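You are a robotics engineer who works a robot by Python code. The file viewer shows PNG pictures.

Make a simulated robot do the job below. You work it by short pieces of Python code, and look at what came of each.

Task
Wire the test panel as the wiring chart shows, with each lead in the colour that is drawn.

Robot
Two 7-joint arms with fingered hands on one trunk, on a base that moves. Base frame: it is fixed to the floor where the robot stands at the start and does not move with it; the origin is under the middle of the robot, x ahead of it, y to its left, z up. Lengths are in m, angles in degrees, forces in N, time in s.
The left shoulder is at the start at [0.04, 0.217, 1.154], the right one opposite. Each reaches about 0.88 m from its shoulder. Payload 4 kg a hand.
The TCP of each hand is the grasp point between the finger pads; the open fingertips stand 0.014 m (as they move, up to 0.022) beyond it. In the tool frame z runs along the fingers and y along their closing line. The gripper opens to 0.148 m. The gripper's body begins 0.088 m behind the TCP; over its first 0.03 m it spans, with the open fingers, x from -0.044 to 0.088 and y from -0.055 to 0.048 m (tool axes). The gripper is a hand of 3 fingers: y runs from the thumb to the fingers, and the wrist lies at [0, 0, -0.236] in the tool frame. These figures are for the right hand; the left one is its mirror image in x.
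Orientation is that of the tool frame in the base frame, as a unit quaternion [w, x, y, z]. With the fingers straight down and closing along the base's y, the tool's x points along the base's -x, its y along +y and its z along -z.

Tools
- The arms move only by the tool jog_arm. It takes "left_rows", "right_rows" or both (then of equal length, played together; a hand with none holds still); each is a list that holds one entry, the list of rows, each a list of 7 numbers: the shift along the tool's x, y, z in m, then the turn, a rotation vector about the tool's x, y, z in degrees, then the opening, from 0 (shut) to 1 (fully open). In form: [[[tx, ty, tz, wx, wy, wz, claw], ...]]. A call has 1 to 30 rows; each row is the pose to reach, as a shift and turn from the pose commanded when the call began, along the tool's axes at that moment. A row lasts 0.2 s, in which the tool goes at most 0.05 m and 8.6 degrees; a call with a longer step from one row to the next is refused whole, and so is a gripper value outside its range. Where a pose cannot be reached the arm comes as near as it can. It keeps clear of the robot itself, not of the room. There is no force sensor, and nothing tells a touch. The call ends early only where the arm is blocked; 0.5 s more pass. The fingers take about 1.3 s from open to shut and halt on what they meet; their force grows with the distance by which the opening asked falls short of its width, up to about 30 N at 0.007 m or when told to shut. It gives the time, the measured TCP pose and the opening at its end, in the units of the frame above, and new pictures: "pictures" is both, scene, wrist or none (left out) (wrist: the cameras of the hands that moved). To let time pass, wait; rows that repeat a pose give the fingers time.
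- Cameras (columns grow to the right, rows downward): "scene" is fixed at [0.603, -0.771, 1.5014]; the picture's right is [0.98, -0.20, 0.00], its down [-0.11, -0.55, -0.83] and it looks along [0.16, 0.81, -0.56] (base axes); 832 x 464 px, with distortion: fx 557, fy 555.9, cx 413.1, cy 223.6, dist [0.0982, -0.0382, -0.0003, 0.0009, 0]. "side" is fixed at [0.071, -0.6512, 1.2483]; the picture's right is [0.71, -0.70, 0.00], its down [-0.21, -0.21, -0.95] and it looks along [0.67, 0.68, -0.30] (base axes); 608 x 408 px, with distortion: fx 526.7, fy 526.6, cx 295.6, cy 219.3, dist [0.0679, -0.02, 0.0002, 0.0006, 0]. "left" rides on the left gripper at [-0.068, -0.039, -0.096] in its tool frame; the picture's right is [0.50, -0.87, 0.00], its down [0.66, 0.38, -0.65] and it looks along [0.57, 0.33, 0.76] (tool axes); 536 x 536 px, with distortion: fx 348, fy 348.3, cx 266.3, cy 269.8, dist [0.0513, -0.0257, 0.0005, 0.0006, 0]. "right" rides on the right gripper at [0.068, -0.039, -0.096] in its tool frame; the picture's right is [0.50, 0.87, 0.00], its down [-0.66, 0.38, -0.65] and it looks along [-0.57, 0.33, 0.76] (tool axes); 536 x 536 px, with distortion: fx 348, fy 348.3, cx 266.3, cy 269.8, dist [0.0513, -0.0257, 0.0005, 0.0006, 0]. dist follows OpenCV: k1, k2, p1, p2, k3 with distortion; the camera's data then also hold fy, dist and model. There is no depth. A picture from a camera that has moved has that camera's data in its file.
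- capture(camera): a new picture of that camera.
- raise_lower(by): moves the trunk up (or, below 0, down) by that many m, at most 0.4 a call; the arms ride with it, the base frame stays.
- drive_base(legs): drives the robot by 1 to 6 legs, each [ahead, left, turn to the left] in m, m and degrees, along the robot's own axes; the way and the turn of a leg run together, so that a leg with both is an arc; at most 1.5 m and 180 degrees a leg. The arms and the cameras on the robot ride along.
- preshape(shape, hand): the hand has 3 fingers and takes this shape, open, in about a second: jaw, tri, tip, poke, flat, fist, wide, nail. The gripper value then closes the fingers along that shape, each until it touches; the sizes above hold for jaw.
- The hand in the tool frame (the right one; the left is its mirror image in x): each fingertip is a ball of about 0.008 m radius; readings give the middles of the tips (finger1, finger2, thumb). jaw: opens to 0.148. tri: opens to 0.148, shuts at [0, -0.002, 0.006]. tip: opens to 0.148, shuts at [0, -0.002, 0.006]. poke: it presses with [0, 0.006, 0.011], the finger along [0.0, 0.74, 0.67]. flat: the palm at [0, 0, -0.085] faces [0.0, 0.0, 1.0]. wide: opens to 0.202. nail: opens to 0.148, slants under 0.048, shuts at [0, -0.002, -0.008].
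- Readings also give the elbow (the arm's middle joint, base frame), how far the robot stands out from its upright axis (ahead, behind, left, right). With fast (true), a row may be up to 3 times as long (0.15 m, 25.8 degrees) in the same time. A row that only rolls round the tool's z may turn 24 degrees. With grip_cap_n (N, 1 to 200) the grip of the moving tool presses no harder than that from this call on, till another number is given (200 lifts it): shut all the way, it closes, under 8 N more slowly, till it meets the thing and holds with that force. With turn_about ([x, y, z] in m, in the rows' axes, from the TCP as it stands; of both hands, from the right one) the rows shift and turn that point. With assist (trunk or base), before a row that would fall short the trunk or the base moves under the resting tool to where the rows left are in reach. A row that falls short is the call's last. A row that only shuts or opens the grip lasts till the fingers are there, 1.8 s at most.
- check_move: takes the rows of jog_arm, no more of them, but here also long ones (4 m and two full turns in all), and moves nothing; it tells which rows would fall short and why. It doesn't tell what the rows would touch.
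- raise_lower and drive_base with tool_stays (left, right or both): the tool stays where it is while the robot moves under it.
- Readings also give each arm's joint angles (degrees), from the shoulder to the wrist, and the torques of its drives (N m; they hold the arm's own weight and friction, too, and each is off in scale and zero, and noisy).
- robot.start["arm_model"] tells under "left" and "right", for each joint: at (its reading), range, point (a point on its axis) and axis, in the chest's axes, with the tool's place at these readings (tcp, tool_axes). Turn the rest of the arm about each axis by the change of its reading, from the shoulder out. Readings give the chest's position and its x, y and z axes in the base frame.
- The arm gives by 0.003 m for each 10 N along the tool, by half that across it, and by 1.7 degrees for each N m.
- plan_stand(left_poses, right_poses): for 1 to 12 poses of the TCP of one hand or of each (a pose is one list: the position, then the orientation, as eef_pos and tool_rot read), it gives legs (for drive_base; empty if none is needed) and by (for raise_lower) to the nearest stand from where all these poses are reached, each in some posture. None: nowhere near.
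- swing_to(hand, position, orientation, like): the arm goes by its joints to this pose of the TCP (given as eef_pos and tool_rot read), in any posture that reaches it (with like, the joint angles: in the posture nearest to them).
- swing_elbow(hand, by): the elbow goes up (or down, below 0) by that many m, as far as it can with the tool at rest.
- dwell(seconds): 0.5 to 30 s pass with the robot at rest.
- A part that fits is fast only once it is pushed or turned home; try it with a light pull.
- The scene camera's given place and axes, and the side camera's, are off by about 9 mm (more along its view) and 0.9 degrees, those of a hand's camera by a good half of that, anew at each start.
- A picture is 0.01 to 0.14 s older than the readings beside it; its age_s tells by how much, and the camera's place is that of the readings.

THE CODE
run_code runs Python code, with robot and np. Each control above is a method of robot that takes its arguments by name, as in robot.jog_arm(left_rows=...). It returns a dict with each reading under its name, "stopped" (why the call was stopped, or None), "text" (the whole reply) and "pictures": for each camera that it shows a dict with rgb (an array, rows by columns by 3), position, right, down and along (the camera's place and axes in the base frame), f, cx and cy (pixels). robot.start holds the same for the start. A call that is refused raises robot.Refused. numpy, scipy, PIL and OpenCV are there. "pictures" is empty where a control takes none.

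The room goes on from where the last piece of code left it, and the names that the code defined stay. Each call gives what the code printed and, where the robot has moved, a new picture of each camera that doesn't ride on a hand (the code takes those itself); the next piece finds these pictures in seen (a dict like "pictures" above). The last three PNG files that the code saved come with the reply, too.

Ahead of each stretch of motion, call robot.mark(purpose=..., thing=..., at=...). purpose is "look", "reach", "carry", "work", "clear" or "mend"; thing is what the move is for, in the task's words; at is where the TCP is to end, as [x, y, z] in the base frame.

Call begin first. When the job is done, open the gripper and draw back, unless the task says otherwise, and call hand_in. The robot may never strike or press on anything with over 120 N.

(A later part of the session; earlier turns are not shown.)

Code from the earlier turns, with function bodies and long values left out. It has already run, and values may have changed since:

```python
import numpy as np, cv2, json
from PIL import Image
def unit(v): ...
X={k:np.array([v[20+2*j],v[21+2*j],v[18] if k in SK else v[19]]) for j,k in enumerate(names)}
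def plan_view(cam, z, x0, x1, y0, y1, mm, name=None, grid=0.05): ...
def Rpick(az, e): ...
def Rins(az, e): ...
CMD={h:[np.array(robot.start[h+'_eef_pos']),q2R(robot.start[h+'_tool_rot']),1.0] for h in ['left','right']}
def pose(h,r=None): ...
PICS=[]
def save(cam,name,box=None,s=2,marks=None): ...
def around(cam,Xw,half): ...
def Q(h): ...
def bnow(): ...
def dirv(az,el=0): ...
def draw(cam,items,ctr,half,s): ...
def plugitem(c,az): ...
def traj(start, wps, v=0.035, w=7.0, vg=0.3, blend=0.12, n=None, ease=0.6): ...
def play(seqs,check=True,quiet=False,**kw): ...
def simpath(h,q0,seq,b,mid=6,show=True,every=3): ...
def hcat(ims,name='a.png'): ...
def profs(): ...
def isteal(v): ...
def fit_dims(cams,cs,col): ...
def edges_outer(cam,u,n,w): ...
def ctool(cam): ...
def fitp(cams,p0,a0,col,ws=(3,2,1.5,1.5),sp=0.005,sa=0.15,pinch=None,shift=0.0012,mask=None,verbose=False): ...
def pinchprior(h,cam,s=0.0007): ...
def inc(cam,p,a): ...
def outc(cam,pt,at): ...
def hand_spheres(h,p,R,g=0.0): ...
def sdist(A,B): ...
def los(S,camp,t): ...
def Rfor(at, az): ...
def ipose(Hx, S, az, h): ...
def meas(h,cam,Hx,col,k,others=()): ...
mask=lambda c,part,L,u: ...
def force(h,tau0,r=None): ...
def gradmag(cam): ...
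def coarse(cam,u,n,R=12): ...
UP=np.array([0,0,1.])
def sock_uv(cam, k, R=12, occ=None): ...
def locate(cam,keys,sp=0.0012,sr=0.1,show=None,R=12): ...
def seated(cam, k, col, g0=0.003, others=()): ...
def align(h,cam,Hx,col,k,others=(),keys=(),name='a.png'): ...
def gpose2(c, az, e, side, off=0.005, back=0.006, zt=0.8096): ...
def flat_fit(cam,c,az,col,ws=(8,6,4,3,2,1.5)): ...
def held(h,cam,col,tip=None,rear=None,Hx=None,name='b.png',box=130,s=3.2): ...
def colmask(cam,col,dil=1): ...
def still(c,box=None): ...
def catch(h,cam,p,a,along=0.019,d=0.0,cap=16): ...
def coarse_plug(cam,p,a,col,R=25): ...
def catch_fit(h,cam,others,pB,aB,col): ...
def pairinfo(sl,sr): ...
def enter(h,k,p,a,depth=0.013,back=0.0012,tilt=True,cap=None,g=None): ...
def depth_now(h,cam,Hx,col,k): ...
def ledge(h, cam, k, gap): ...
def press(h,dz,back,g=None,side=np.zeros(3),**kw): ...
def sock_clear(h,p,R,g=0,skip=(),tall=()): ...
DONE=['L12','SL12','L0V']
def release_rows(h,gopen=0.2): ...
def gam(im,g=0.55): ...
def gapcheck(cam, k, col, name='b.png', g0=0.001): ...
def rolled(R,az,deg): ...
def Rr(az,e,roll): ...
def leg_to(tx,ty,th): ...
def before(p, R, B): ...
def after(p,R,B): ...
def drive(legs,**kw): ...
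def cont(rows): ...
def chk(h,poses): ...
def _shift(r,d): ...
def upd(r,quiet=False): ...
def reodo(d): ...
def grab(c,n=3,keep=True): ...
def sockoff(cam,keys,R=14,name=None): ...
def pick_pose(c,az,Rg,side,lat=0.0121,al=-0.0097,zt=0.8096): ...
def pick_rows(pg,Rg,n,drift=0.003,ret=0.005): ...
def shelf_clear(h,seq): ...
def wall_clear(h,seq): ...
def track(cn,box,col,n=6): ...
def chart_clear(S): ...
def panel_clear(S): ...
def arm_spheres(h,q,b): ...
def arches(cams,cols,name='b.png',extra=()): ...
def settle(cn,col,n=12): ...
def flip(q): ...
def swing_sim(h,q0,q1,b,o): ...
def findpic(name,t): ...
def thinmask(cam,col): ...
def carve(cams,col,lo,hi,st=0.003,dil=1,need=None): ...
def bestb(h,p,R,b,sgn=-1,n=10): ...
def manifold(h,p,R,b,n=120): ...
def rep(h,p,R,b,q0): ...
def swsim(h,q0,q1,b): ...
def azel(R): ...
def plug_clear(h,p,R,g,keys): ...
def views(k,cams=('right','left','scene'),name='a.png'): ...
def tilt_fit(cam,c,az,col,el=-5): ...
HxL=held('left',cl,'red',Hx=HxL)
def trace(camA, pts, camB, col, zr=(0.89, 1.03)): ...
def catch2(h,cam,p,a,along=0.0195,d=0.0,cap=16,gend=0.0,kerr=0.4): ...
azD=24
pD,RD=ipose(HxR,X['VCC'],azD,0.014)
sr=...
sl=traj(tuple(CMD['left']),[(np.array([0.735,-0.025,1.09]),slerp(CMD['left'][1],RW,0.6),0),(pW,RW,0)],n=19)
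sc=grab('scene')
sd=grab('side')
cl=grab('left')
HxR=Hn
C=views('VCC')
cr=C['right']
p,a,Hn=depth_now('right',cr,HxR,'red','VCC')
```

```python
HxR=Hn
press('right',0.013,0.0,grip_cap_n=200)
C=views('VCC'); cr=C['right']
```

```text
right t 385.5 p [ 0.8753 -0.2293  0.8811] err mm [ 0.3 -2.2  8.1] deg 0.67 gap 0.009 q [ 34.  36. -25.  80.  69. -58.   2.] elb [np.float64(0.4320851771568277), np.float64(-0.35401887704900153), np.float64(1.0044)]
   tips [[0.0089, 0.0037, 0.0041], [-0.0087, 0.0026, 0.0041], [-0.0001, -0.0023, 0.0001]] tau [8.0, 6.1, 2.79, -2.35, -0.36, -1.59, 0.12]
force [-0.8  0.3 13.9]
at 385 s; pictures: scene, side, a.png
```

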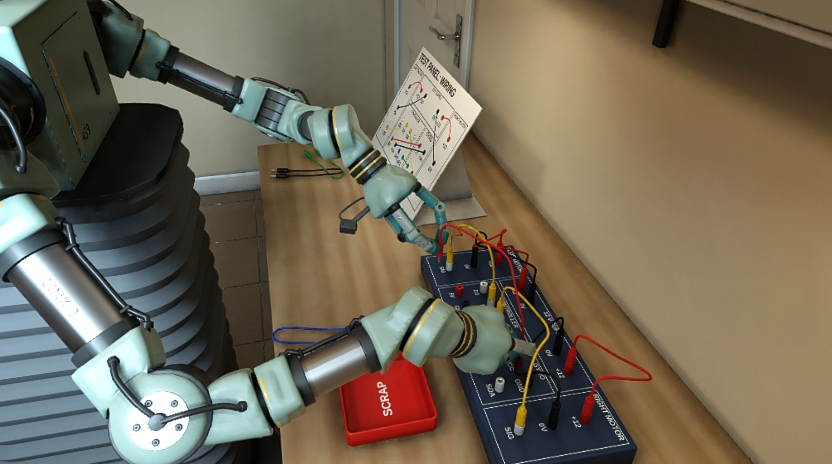

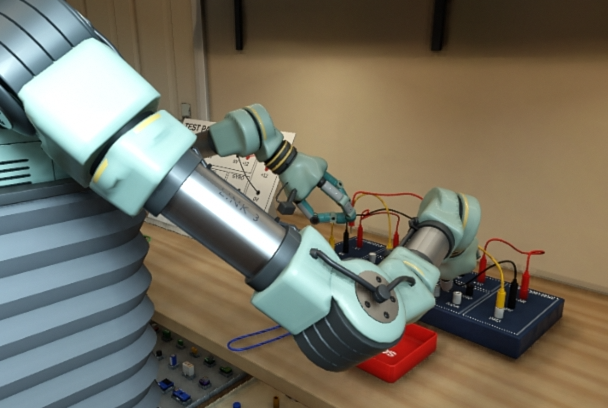

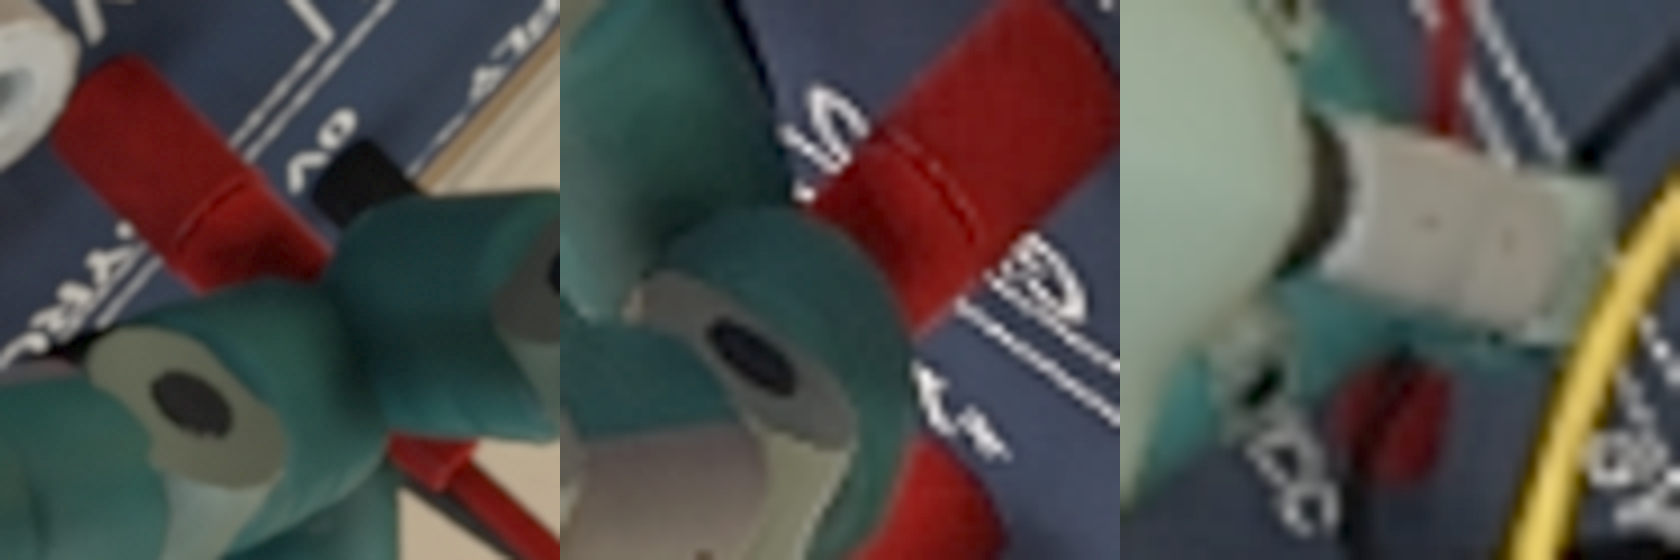

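```python
DONE.append('VCC')
pc,Rc,g=CMD['right']; bk=-unit(Rc[:,2]*[1,1,0]); pm=pose('right')[0]; pm[:2]=pc[:2]
rows=[(0.5*(pc+pm),Rc,0.05),(pm+[0,0,.002],Rc,0.11),(pm+[0,0,.008]+bk*.002,Rc,0.15),(pm+[0,0,.02]+bk*.007,Rc,0.16)]
PWR=np.array([0.725,-0.235,0.97])
ret=traj(rows[-1],[(pm+[0,0,.048]+bk*.02,Rc,0.16),(pm+[0,0,.07]+bk*.08,Rc,0.2),(PWR,Rins(34,42),0.28)],v=0.028)
sr=rows+ret
azS=-25; pS,RS=ipose(HxL,X['V5'],azS,0.014)
sl=[tuple(CMD['left'])]*5+traj(tuple(CMD['left']),[(pS-dirv(azS)*0.02+[0,0,.012],RS,0),(pS,RS,0)],n=len(sr)-5)
print(len(sr)); pairinfo(sl,sr); print(simpath('right',Q('right'),sr,bnow(),show=False)[0],simpath('left',Q('left'),sl,bnow(),show=False)[0])
robot.mark(purpose='carry',thing='red lead to controller 5V',at=[float(v) for v in pS])
play({'left':sl,'right':sr})
cl=grab('left'); cr=grab('right'); sc=grab('scene'); sd=grab('side')
hcat([gam(save(cl,None,s=1.5),0.7),gam(save(cr,None,s=1.5),0.7)],'b.png')
Image.fromarray(gam(save(sc,None,box=(420,200,660,450),s=4),0.6)).save('c.png')
```

```text
12
hand gap 0.105 span [0.21, 0.2, 0.19, 0.2, 0.21, 0.22]
28.470001137413405 25.22215600820845
left t 388.3 p [ 0.8295 -0.0493  0.9112] err mm [-2.2 -0.4  0.2] deg 0.06 gap 0.0173 q [ 53.   2. -66.  82.  38. -78.  62.] elb [np.float64(0.5386851771568276), np.float64(0.2705811229509985), np.float64(1.0292)]
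   tips [[-0.0096, 0.0018, 0.0028], [0.0097, 0.0022, 0.0025], [-0.0003, -0.0058, 0.0001]] tau [12.14, -4.36, 5.81, 3.48, -0.76, 0.09, 0.1]
right t 388.3 p [ 0.7247 -0.2383  0.9701] err mm [-0.3 -3.3  0.1] deg 0.12 gap 0.0412 q [ 20.  60. -19. 116.  84. -66.  17.] elb [np.float64(0.3335851771568277), np.float64(-0.45941887704900153), np.float64(1.0719)]
   tips [[0.0238, 0.0138, 0.0057], [-0.0247, 0.0142, 0.0061], [-0.0011, -0.0272, 0.006]] tau [9.73, 11.35, 7.58, 0.79, 0.04, 0.53, 0.05]
at 388 s; pictures: scene, side, b.png, c.png
```

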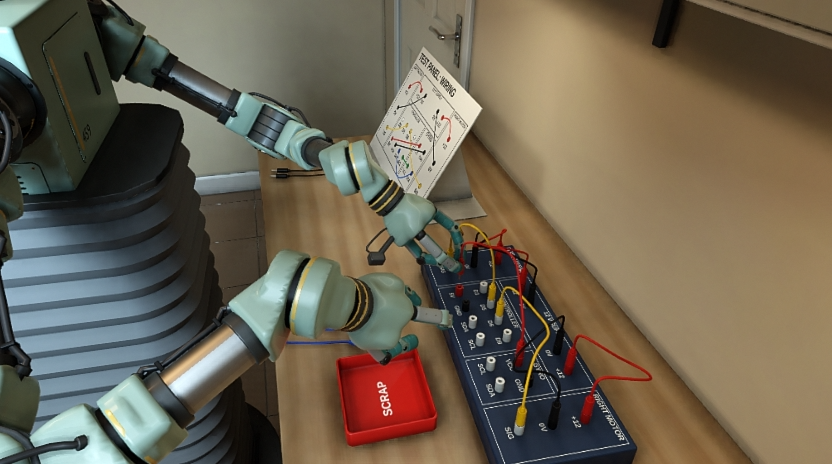

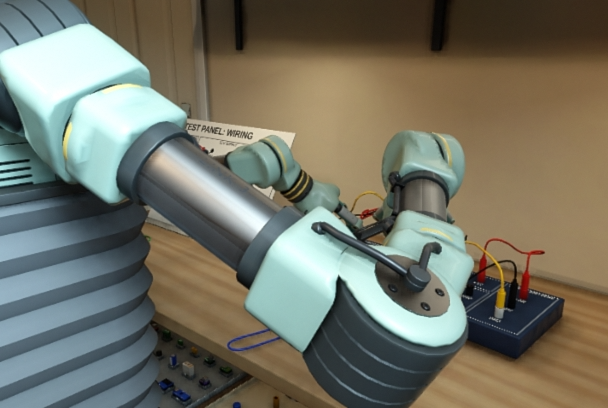

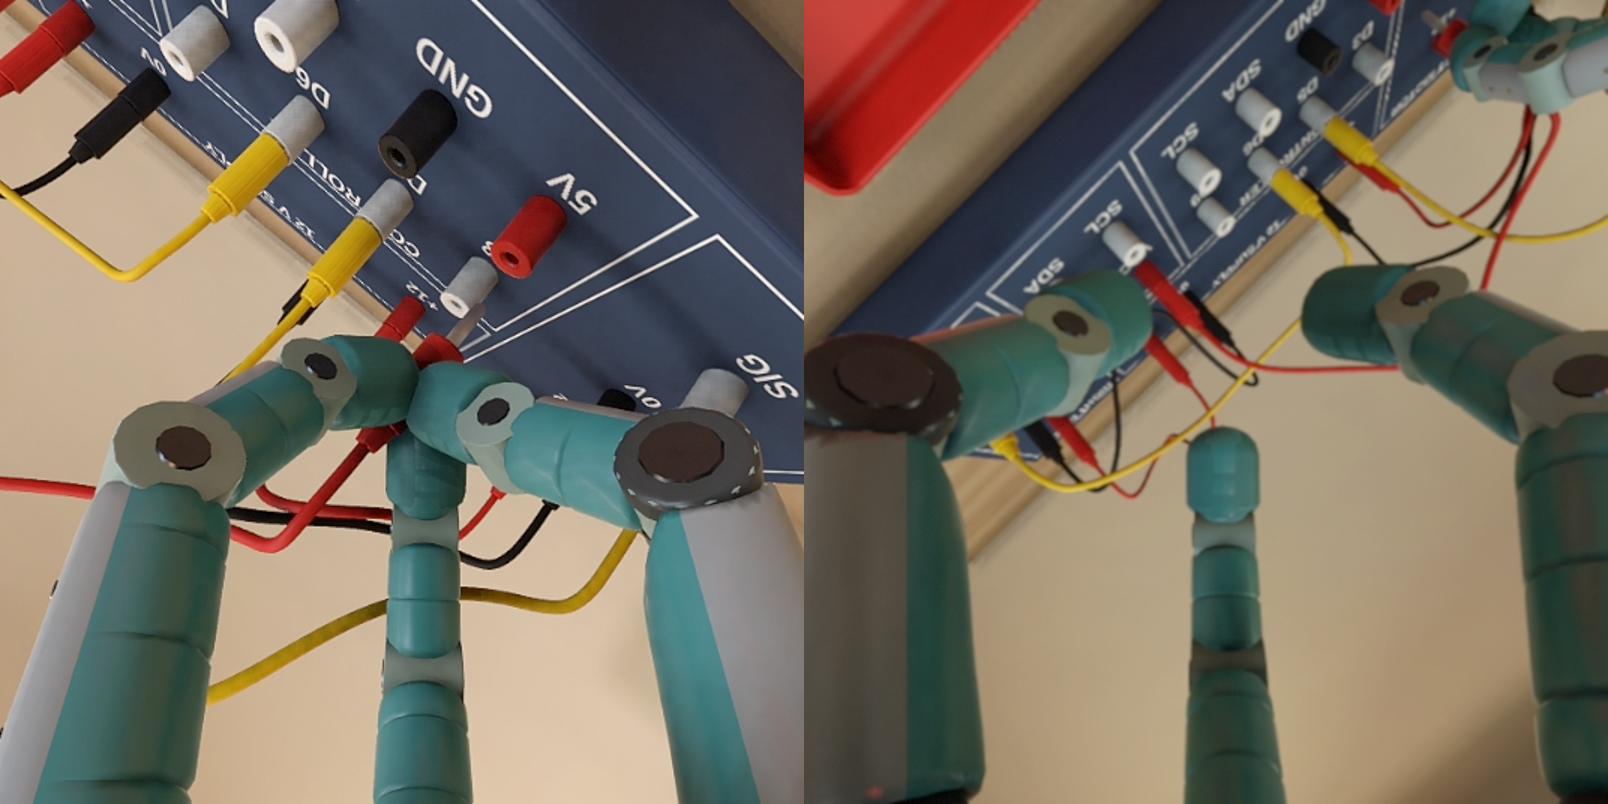

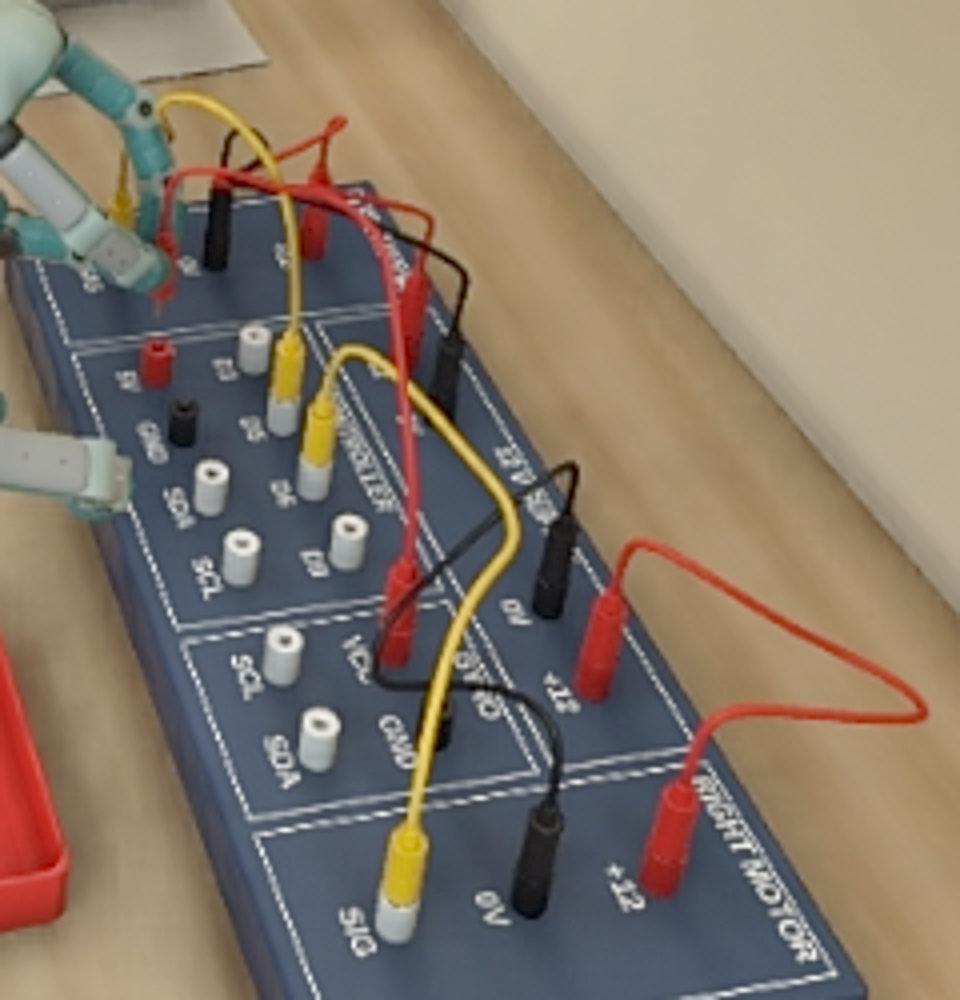

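```python
locate(sc,['V5'],sp=0.0008,sr=0.02,R=3); locate(cr,['SDA','SCL','D3'])
p,a,Hn=align('left',cl,HxL,'red','V5',others=(sc,cr),keys=['GND','D3'],name='b.png')
HxL=Hn
```

```text
locate [ 0. -0. -0.] [ 0.  0. -0.] res [ 0. -0.]
locate [0.2 1.2 1.2] [-0.05 -0.    0.  ] res [ 0.   0.3  0.3 -0.6 -0.3 -0.1]
locate [-2.3  0.3 -0.3] [-0.01 -0.02  0.  ] res [-0.1  0.1 -0.1 -0.7 -0.1  0.7]
own  tip [ 0.2  1.7 15. ] axis [-0.001  0.028 -1.   ]
  n [98, 29, 56] sd mm [0.36 0.06 0.13] deg [0.9 0.2] nuis [ 0.    0.   -0.15  0.05  0.11 -0.29  0.18  0.21  0.94]
all  tip [ 0.1  1.7 15. ] axis [-0.009  0.027 -1.   ]
in hand [ -0.5 -10.4  20.4] [-0.064 -0.756  0.651] theta 49 moved [ 0.8 -0.1  0.4] turned 1.4
at 388 s; pictures: b.png
```

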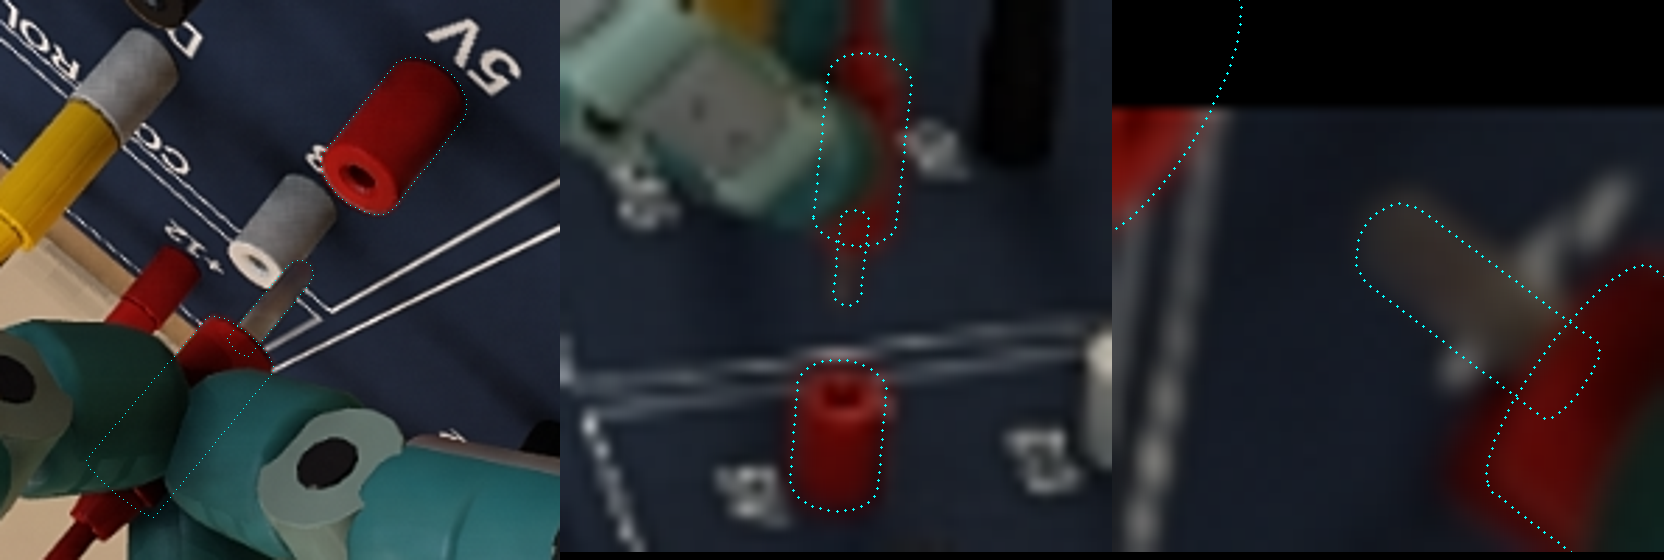

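```python
robot.mark(purpose='work',thing='red plug into controller 5V',at=[float(v) for v in ipose(HxL,X['V5'],azS,-0.016)[0]])
enter('left','V5',p,a,depth=0.0135,back=0.0008)
cl=grab('left'); p,a,Hn=depth_now('left',cl,HxL,'red','V5'); d=p-X['V5']
Image.fromarray(gam(draw(cl,[('plug',p,a),('sock',X['V5'],UP)],p,70,4),0.6)).save('b.png')
if d[2]<0.0085 and np.hypot(d[0],d[1])<0.002:
    HxL=Hn; press('left',0.014,0.0005,grip_cap_n=200)
C=views('V5',('left','scene'))
```

```text
left t 390.3 p [ 0.8282 -0.0499  0.8855] err mm [-1.4 -0.5  3.1] deg 0.34 gap 0.0172 q [ 50.   2. -67.  80.  33. -72.  61.] elb [np.float64(0.5321851771568277), np.float64(0.2745811229509985), np.float64(1.0163)]
   tips [[-0.0096, 0.0018, 0.0028], [0.0097, 0.0022, 0.0025], [-0.0003, -0.0058, 0.0001]] tau [8.74, -2.4, 3.9, 1.97, 0.47, -0.21, 0.11]
force [ 3.  -0.7  5.5]
locate [-1.4  0.1  0.1] [-0.   -0.02 -0.  ] res [-0.1  0. ]
shoulder-sock [ 0.1 -0.3  6.6] axis [ 0.025  0.024 -0.999] slid [ 0.3  0.7 -0.5]
left t 391.5 p [ 0.8294 -0.0483  0.8766] err mm [0.2 0.8 8.2] deg 0.95 gap 0.0172 q [ 50.   2. -68.  78.  31. -70.  61.] elb [np.float64(0.5234851771568276), np.float64(0.26998112295099846), np.float64(1.0126)]
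   tips [[-0.0101, 0.0025, 0.0028], [0.0099, 0.0024, 0.003], [0.0003, -0.0016, -0.0018]] tau [4.1, -2.04, -0.62, -0.18, 2.5, -0.39, 0.08]
force [ 6.6  1.2 14.8]
at 392 s; pictures: scene, side, b.png, a.png
```

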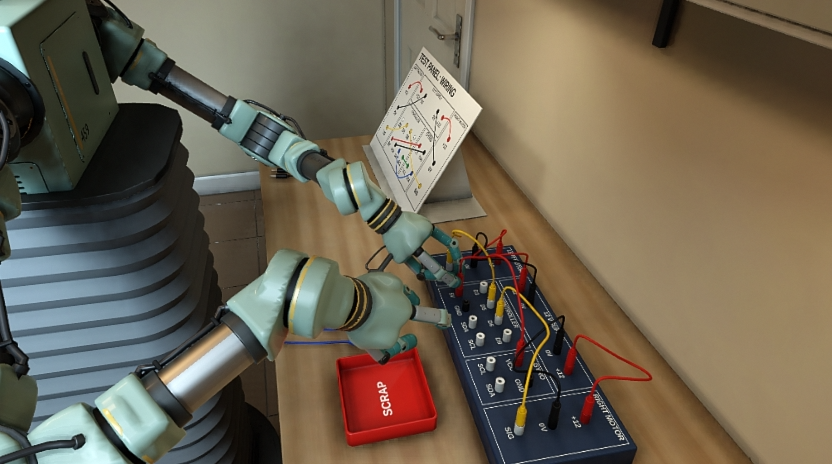

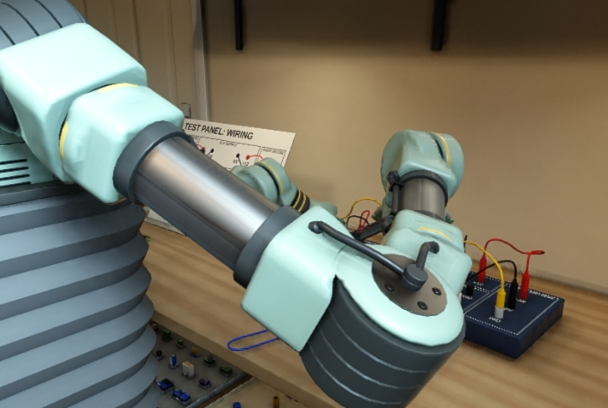

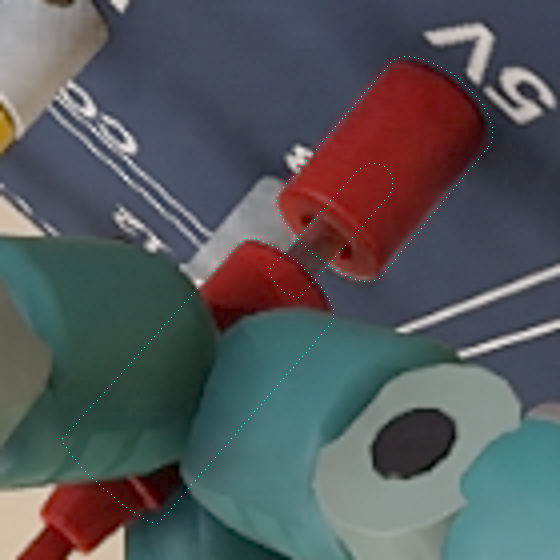

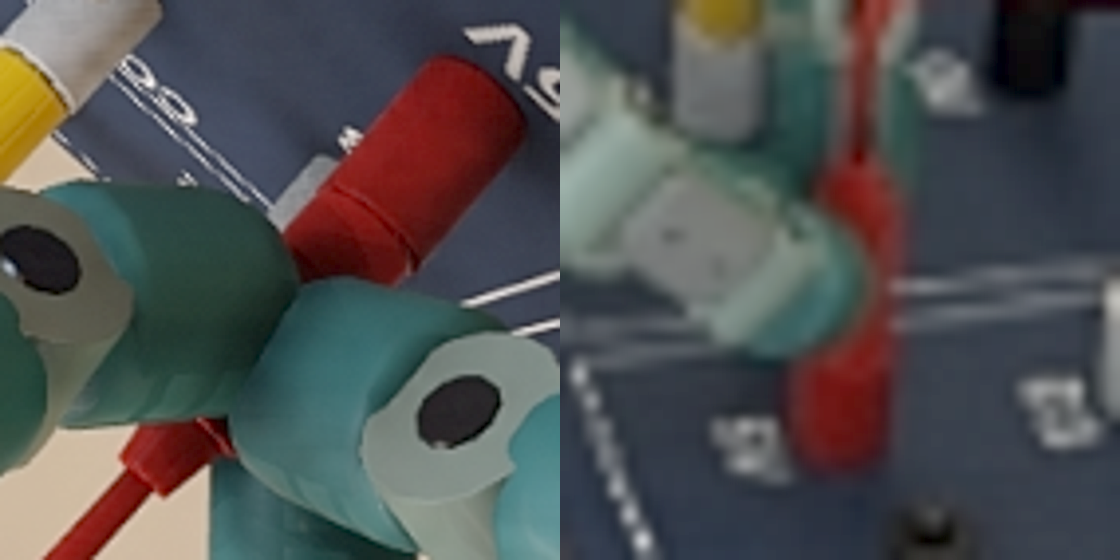

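```python
DONE.append('V5')
c1=findpic('left',360.3); c1=c1[-1] if isinstance(c1,list) else c1
s1=[c for c in PICS if c.name=='scene' and abs(c.st['t']-360.3)<0.2][-1]
ims=[gam(plan_view(c,0.804,0.48,0.74,0.42,0.68,0.35,grid=0.05),0.8) for c in (c1,s1)]
hcat(ims,'a.png')
for c in ([0.53,0.498,.806],[0.533,0.527,.806]):
    print(flat_fit(c1,np.array(c),178,'black',ws=(4,3,2,1.5)))
```

```text
(array([0.5293, 0.4969, 0.806 ]), np.float64(171.50136359444951))
(array([0.5319, 0.5251, 0.806 ]), np.float64(170.37737610169665))
at 392 s; pictures: a.png
```

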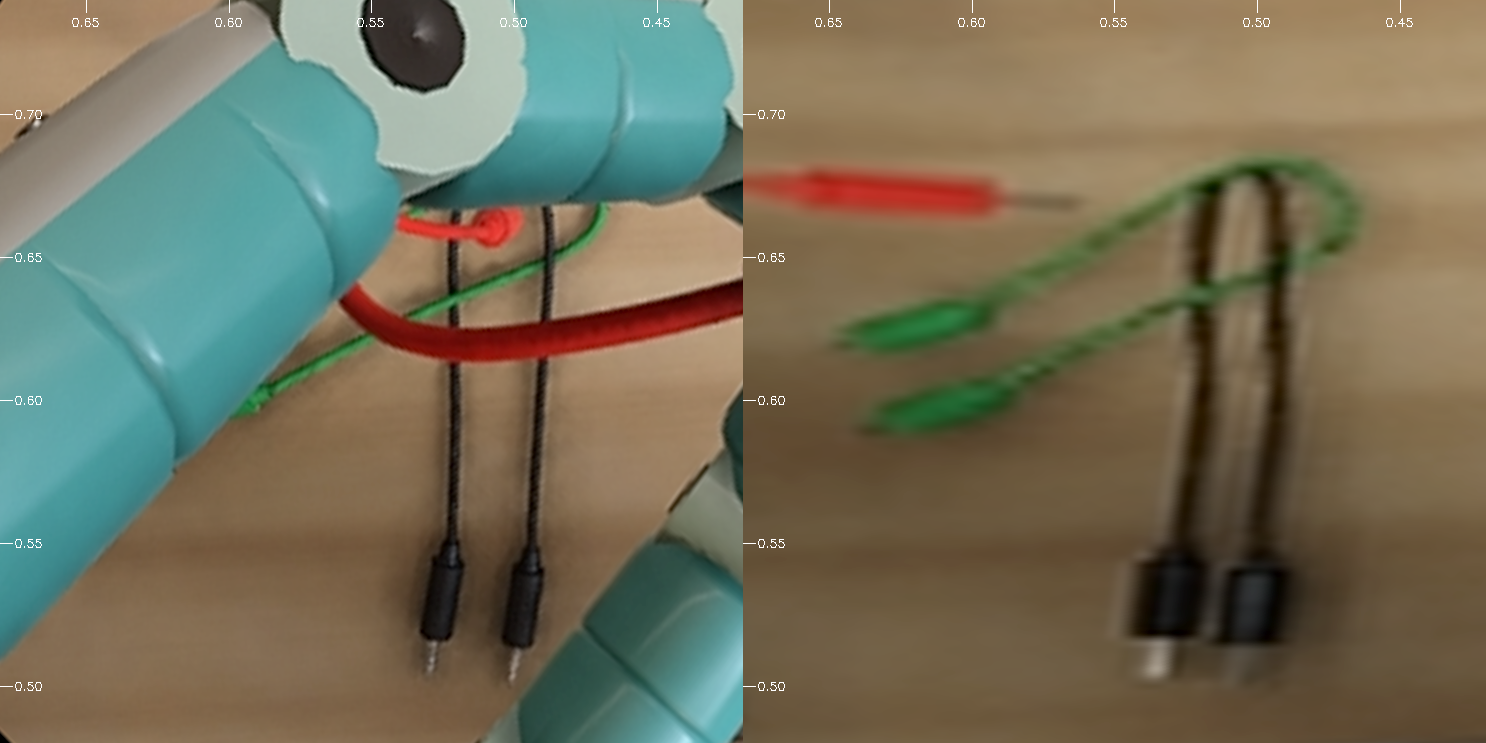

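```python
cK=np.array([0.5293,0.4969,0.806]); azK=171.5; azg=168
rows,bk=release_rows('left',0.18); p1,R1,g1=rows[-1]
Rg=Rpick(azg,47); pg,n=pick_pose(cK,azK,Rg,1)
wp=[(p1+bk*0.06+[0,0,.02],R1,0.18),(np.array([0.68,0.15,0.95]),Rins(-22,70),0.16),(np.array([0.575,0.42,0.91]),Rins(-14,115),0.16),(pg+[0.004,-0.004,0.045],Rins(azg-180,131),0.16),(pg+[0,0,0.016],Rg,0.16)]
seq=rows+traj(rows[-1],wp,v=0.04,ease=0.5); w,qe=simpath('left',Q('left'),seq,bnow(),every=4); print(len(seq),w,min(chart_clear(hand_spheres('left',*x)) for x in seq)); pairinfo(seq,[tuple(CMD['right'])])
t=chk('left',seq[1::2]+[seq[-1]])['text']; print(t[:200])
if w>8 and t.startswith('every'):
    robot.mark(purpose='clear',thing='red plug in controller 5V',at=[float(v) for v in seq[6][0]])
    play({'left':seq[:7]},check=False,quiet=True)
    cl=grab('left'); Image.fromarray(gam(save(cl,None,box=around(cl,X['V5']+[0,0,.01],50),s=6),0.65)).save('b.png')
    robot.mark(purpose='reach',thing='black lead',at=[float(v) for v in pg])
    play({'left':seq[7:]},check=False)
    cl=grab('left'); c2,az2=flat_fit(cl,cK,azK,'black'); print(c2,az2); offc=ctool(cl)[0]-CMD['left'][0]; print(offc)
    hcat([gam(save(cl,None,s=1.6),0.7),gam(draw(cl,[plugitem(c2,az2)],c2,100,4),0.7)],'a.png')
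```

```text
0 [ 50.   2. -68.  76.  32. -68.  59.] e 0.0 tcp [ 0.83 -0.05  0.87] wr [0.67 0.03 1.03] el [0.52 0.27 1.02]
4 [ 48.   6. -67.  88.  35. -77.  63.] e 0.0 tcp [ 0.8  -0.04  0.89] wr [0.64 0.04 1.05] el [0.52 0.29 1.01]
8 [  47.   15.  -60.  110.   58. -108.   76.] e 0.0 tcp [0.73 0.05 0.92] wr [0.6  0.11 1.11] el [0.51 0.35 1.01]
12 [  57.   31.  -59.  118.  105. -130.   97.] e 0.0 tcp [0.67 0.18 0.94] wr [0.61 0.21 1.17] el [0.52 0.45 1.08]
16 [  63.   49.  -69.  109.  129. -131.   88.] e 0.0 tcp [0.61 0.34 0.92] wr [0.65 0.33 1.15] el [0.47 0.54 1.13]
20 [  65.   55.  -83.   91.  143. -139.   77.] e 0.0 tcp [0.56 0.46 0.89] wr [0.68 0.43 1.08] el [0.45 0.56 1.15]
23 [  62.   52.  -88.   77.  141. -139.   68.] e 0.0 tcp [0.54 0.49 0.84] wr [0.69 0.46 1.01] el [0.46 0.55 1.13]
24 19.976479790792183 0.1297
hand gap 0.126 span [0.23, 0.23, 0.23, 0.24, 0.29, 0.35, 0.42, 0.51, 0.59, 0.66, 0.72, 0.76]
every row is in reach
left fingertips at the last pose, as now bent (base frame): [[0.534, 0.481, 0.833], [0.538, 0.501, 0.833], [0.536, 0.491, 0.84]]
left t 398.1 p [0.5343 0.4922 0.8378] err mm [-0.8  1.   1.1] deg 0.25 gap 0.0227 q [  62.   53.  -88.   81.  142. -138.   70.] elb [np.float64(0.4517851771568277), np.float64(0.5585811229509985), np.float64(1.1277)]
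   tips [[-0.0168, 0.0092, 0.0063], [0.0165, 0.0098, 0.0062], [0.0001, -0.0195, 0.0062]] tau [9.24, 5.64, 6.48, 1.14, 0.23, -0.14, 0.13]
[0.5282 0.4992 0.806 ] 170.39945940302331
[-0.0014  0.0024  0.0015]
at 398 s; pictures: scene, side, b.png, a.png
```

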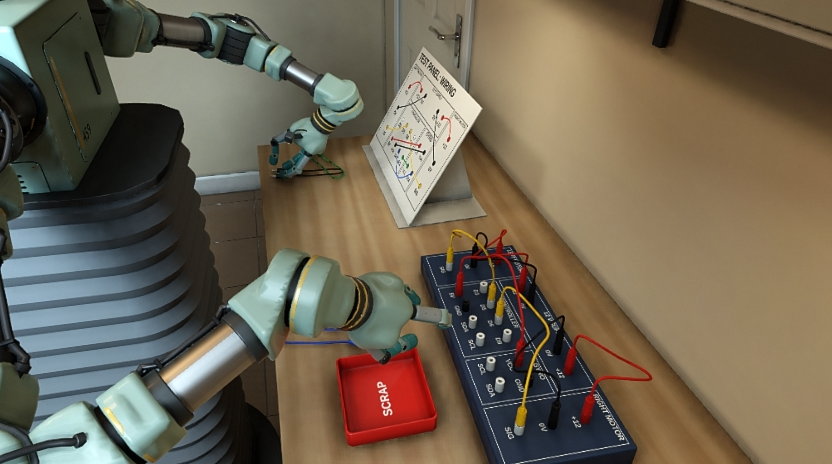

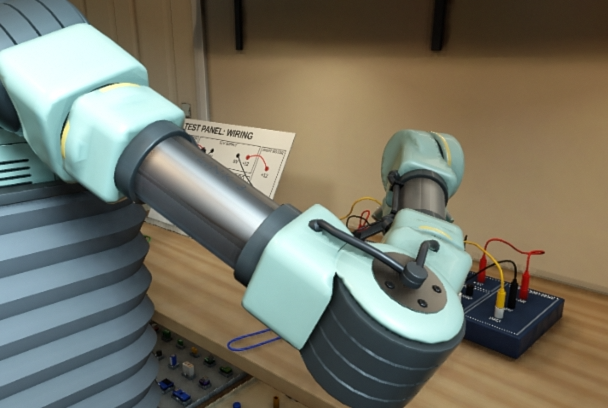

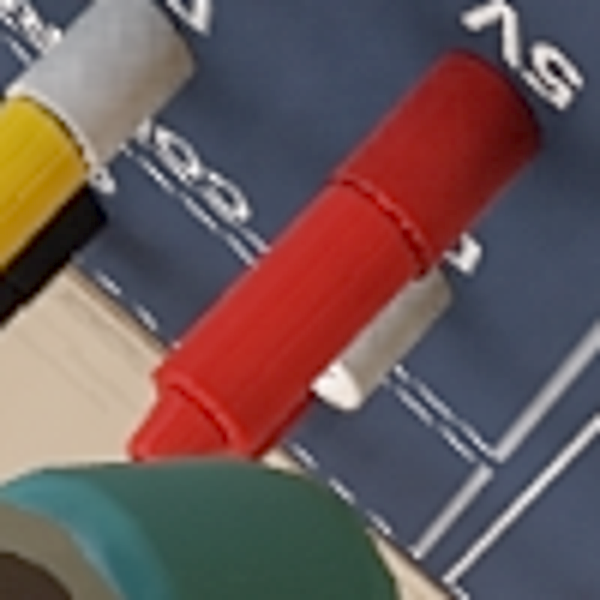

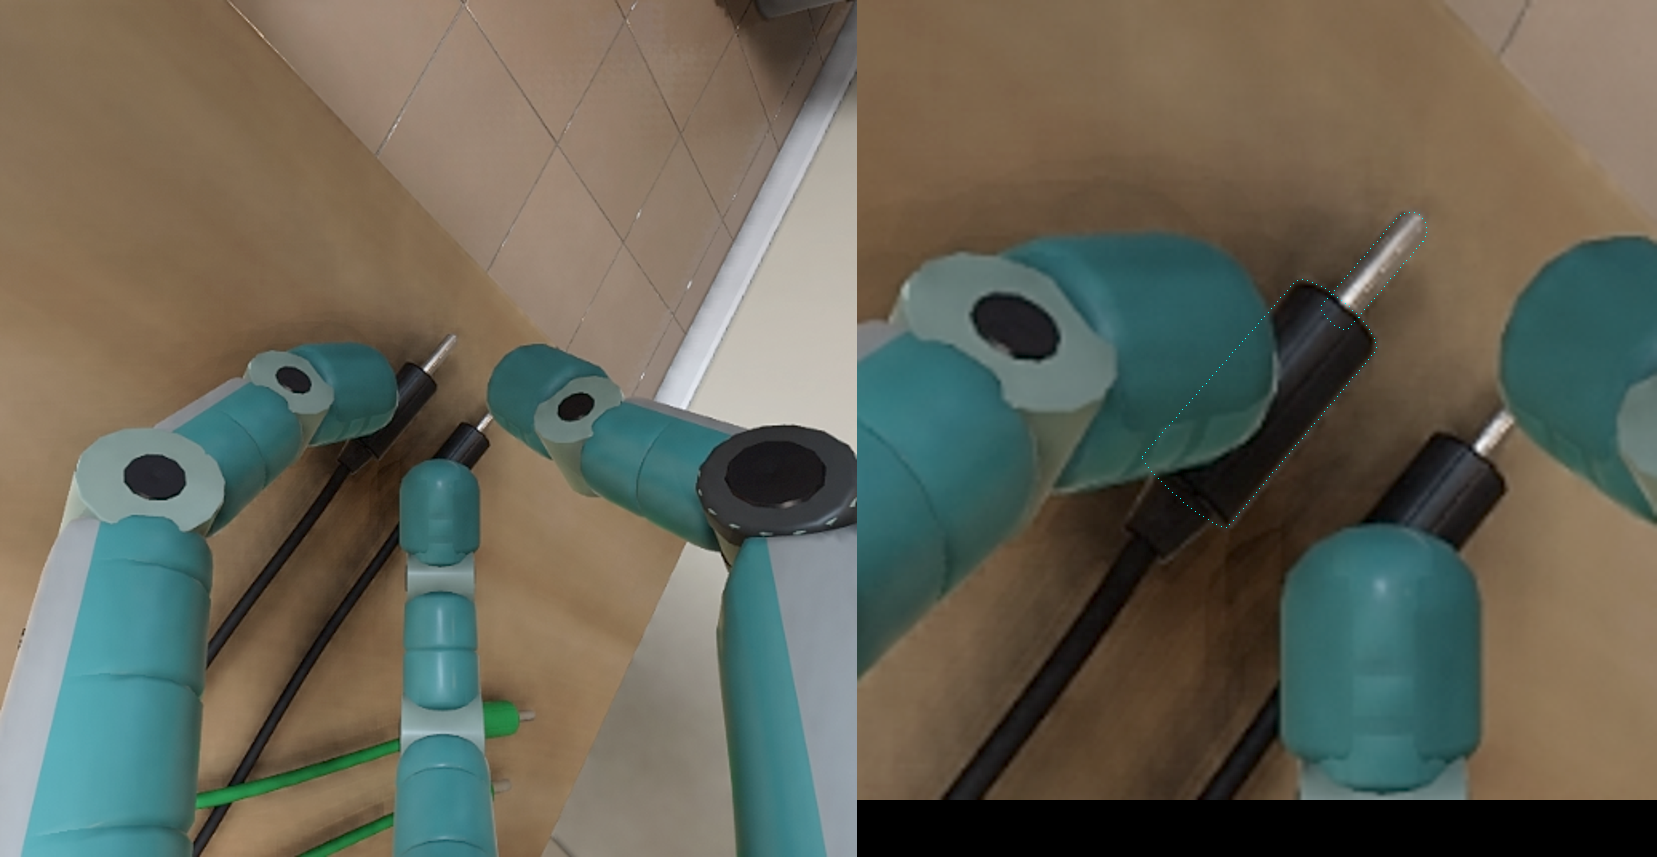

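```python
pg,n=pick_pose(c2-offc*[1,1,0],az2,Rg,1); print(pg,CMD['left'][0])
rows=pick_rows(pg,Rg,n)
rows=[(0.5*(CMD['left'][0]+rows[0][0])*[0,0,1]+(0.25*CMD['left'][0]+0.75*rows[0][0])*[1,1,0],Rg,0.16)]+rows
play({'left':rows},grip_cap_n=16)
cl=grab('left'); hcat([gam(save(cl,None,box=(100,120,440,440),s=2.6),0.7)],'a.png')
HxL=held('left',cl,'black',Hx=(np.array([-0.001,-0.0105,0.020]),unit(np.array([-0.03,-0.75,0.66]))))
```

```text
[0.5353 0.4909 0.8207] [0.5351 0.4912 0.8367]
left t 400.3 p [0.534  0.4927 0.8149] err mm [-1.6 -0.2  1. ] deg 0.25 gap 0.0174 q [  59.   51.  -86.   77.  137. -136.   66.] elb [np.float64(0.4521851771568277), np.float64(0.5511811229509985), np.float64(1.1121)]
   tips [[-0.0102, 0.0023, 0.0017], [0.0103, 0.0018, 0.0023], [0.0006, -0.0057, 0.0008]] tau [8.78, 5.62, 6.29, 0.51, -0.06, -0.21, 0.07]
world [0.5128 0.4985 0.8076] [-0.989  0.15   0.007] | in hand [ -1.2 -11.8  21.2] [-0.059 -0.737  0.673] theta 48 pinch above shoulder 23.2 axis beyond tips 4.8
at 402 s; pictures: scene, side, a.png, b.png
```

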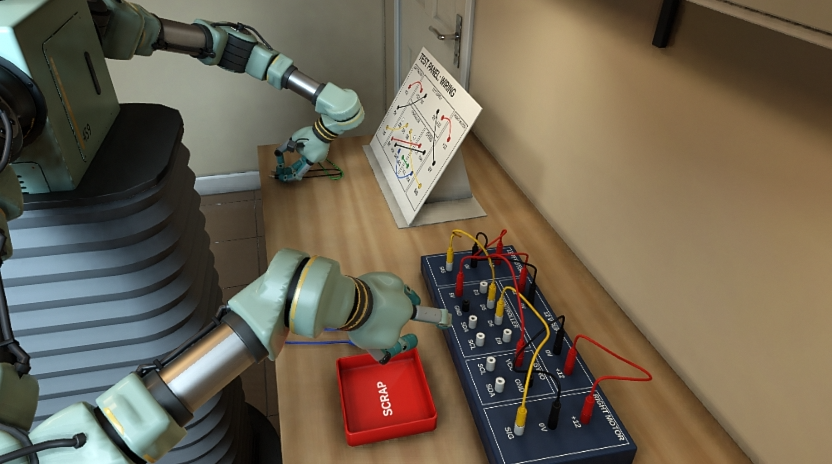

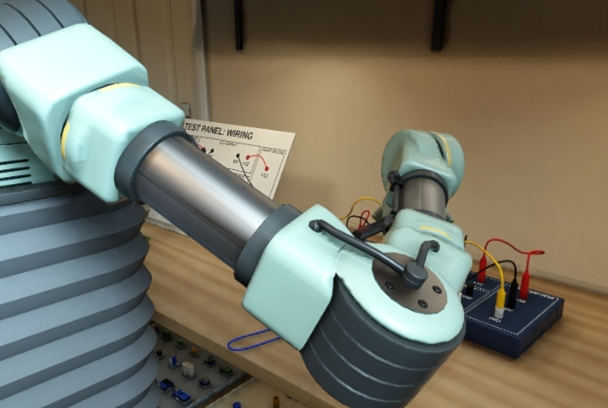

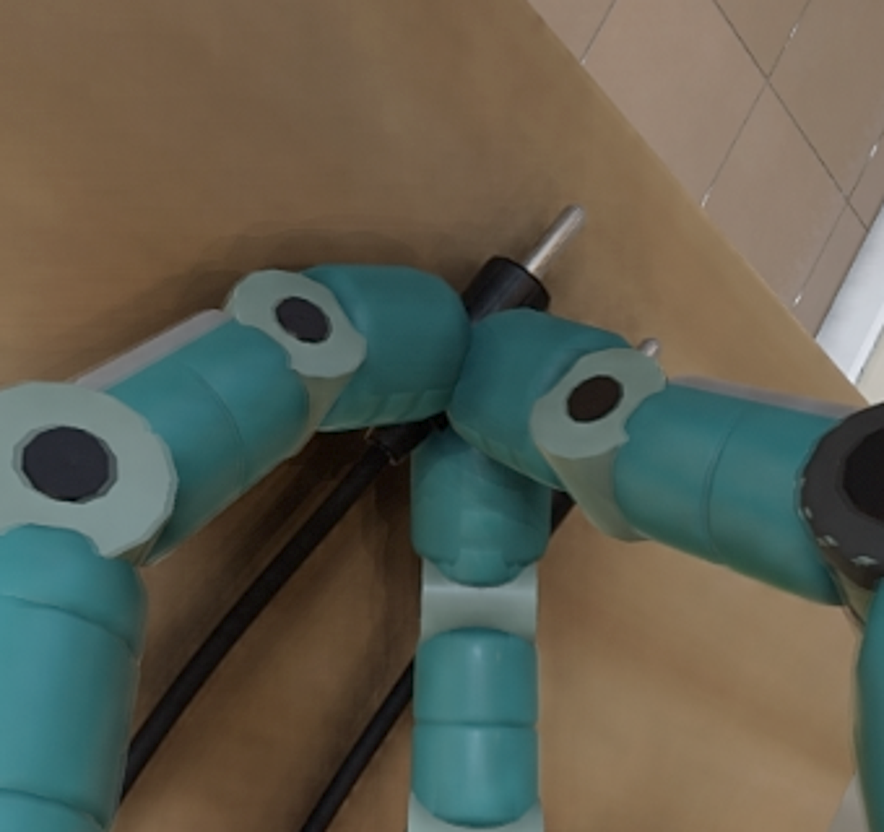

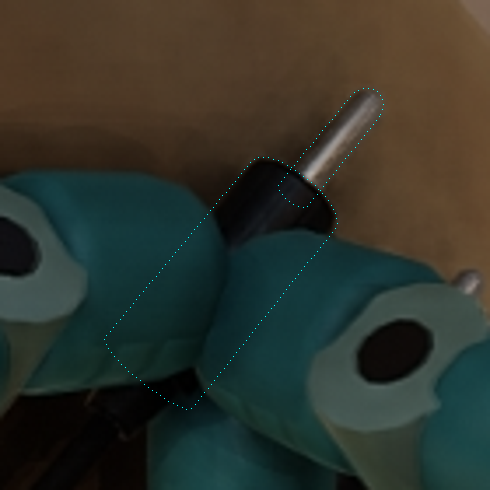

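```python
p0,R0,g0=CMD['left']
lift=[(p0+[0,0,.006],R0,0),(p0+[0.001,0,.018],R0,0)]
sl=lift+traj(lift[-1],[(np.array([0.575,0.485,0.93]),Rins(-12,128),0),(np.array([0.60,0.475,1.03]),Rins(-12,118),0),(np.array([0.605,0.47,1.135]),Rins(-14,106),0)],v=0.02)
print(len(sl),simpath('left',Q('left'),sl,bnow(),show=False),min(chart_clear(hand_spheres('left',*x)) for x in sl))
robot.mark(purpose='carry',thing='black lead',at=[0.605,0.47,1.135])
play({'left':sl})
sc=grab('scene'); cl=grab('left')
save(sc,'a.png',box=(240,40,420,220),s=5.5); save(cl,'c.png',s=1.7)
```

```text
21 (np.float64(2.0), array([ 124.3468,   58.5892, -118.18  ,   96.2908,  162.    , -133.3517,   68.9692])) 0.1208
left t 407.1 p [0.6046 0.4703 1.1345] err mm [-0.4  0.3 -0.5] deg 0.39 gap 0.0138 q [ 123.   59. -114.   98.  164. -137.   73.] elb [np.float64(0.4209851771568277), np.float64(0.5875811229509985), np.float64(1.3482)]
   tips [[-0.0106, 0.0011, 0.0034], [0.0088, 0.0001, 0.0037], [0.0003, -0.0056, 0.0013]] tau [9.34, -7.41, 7.47, -1.57, 0.26, -0.2, 0.08]
at 408 s; pictures: scene, side, a.png, c.png
```

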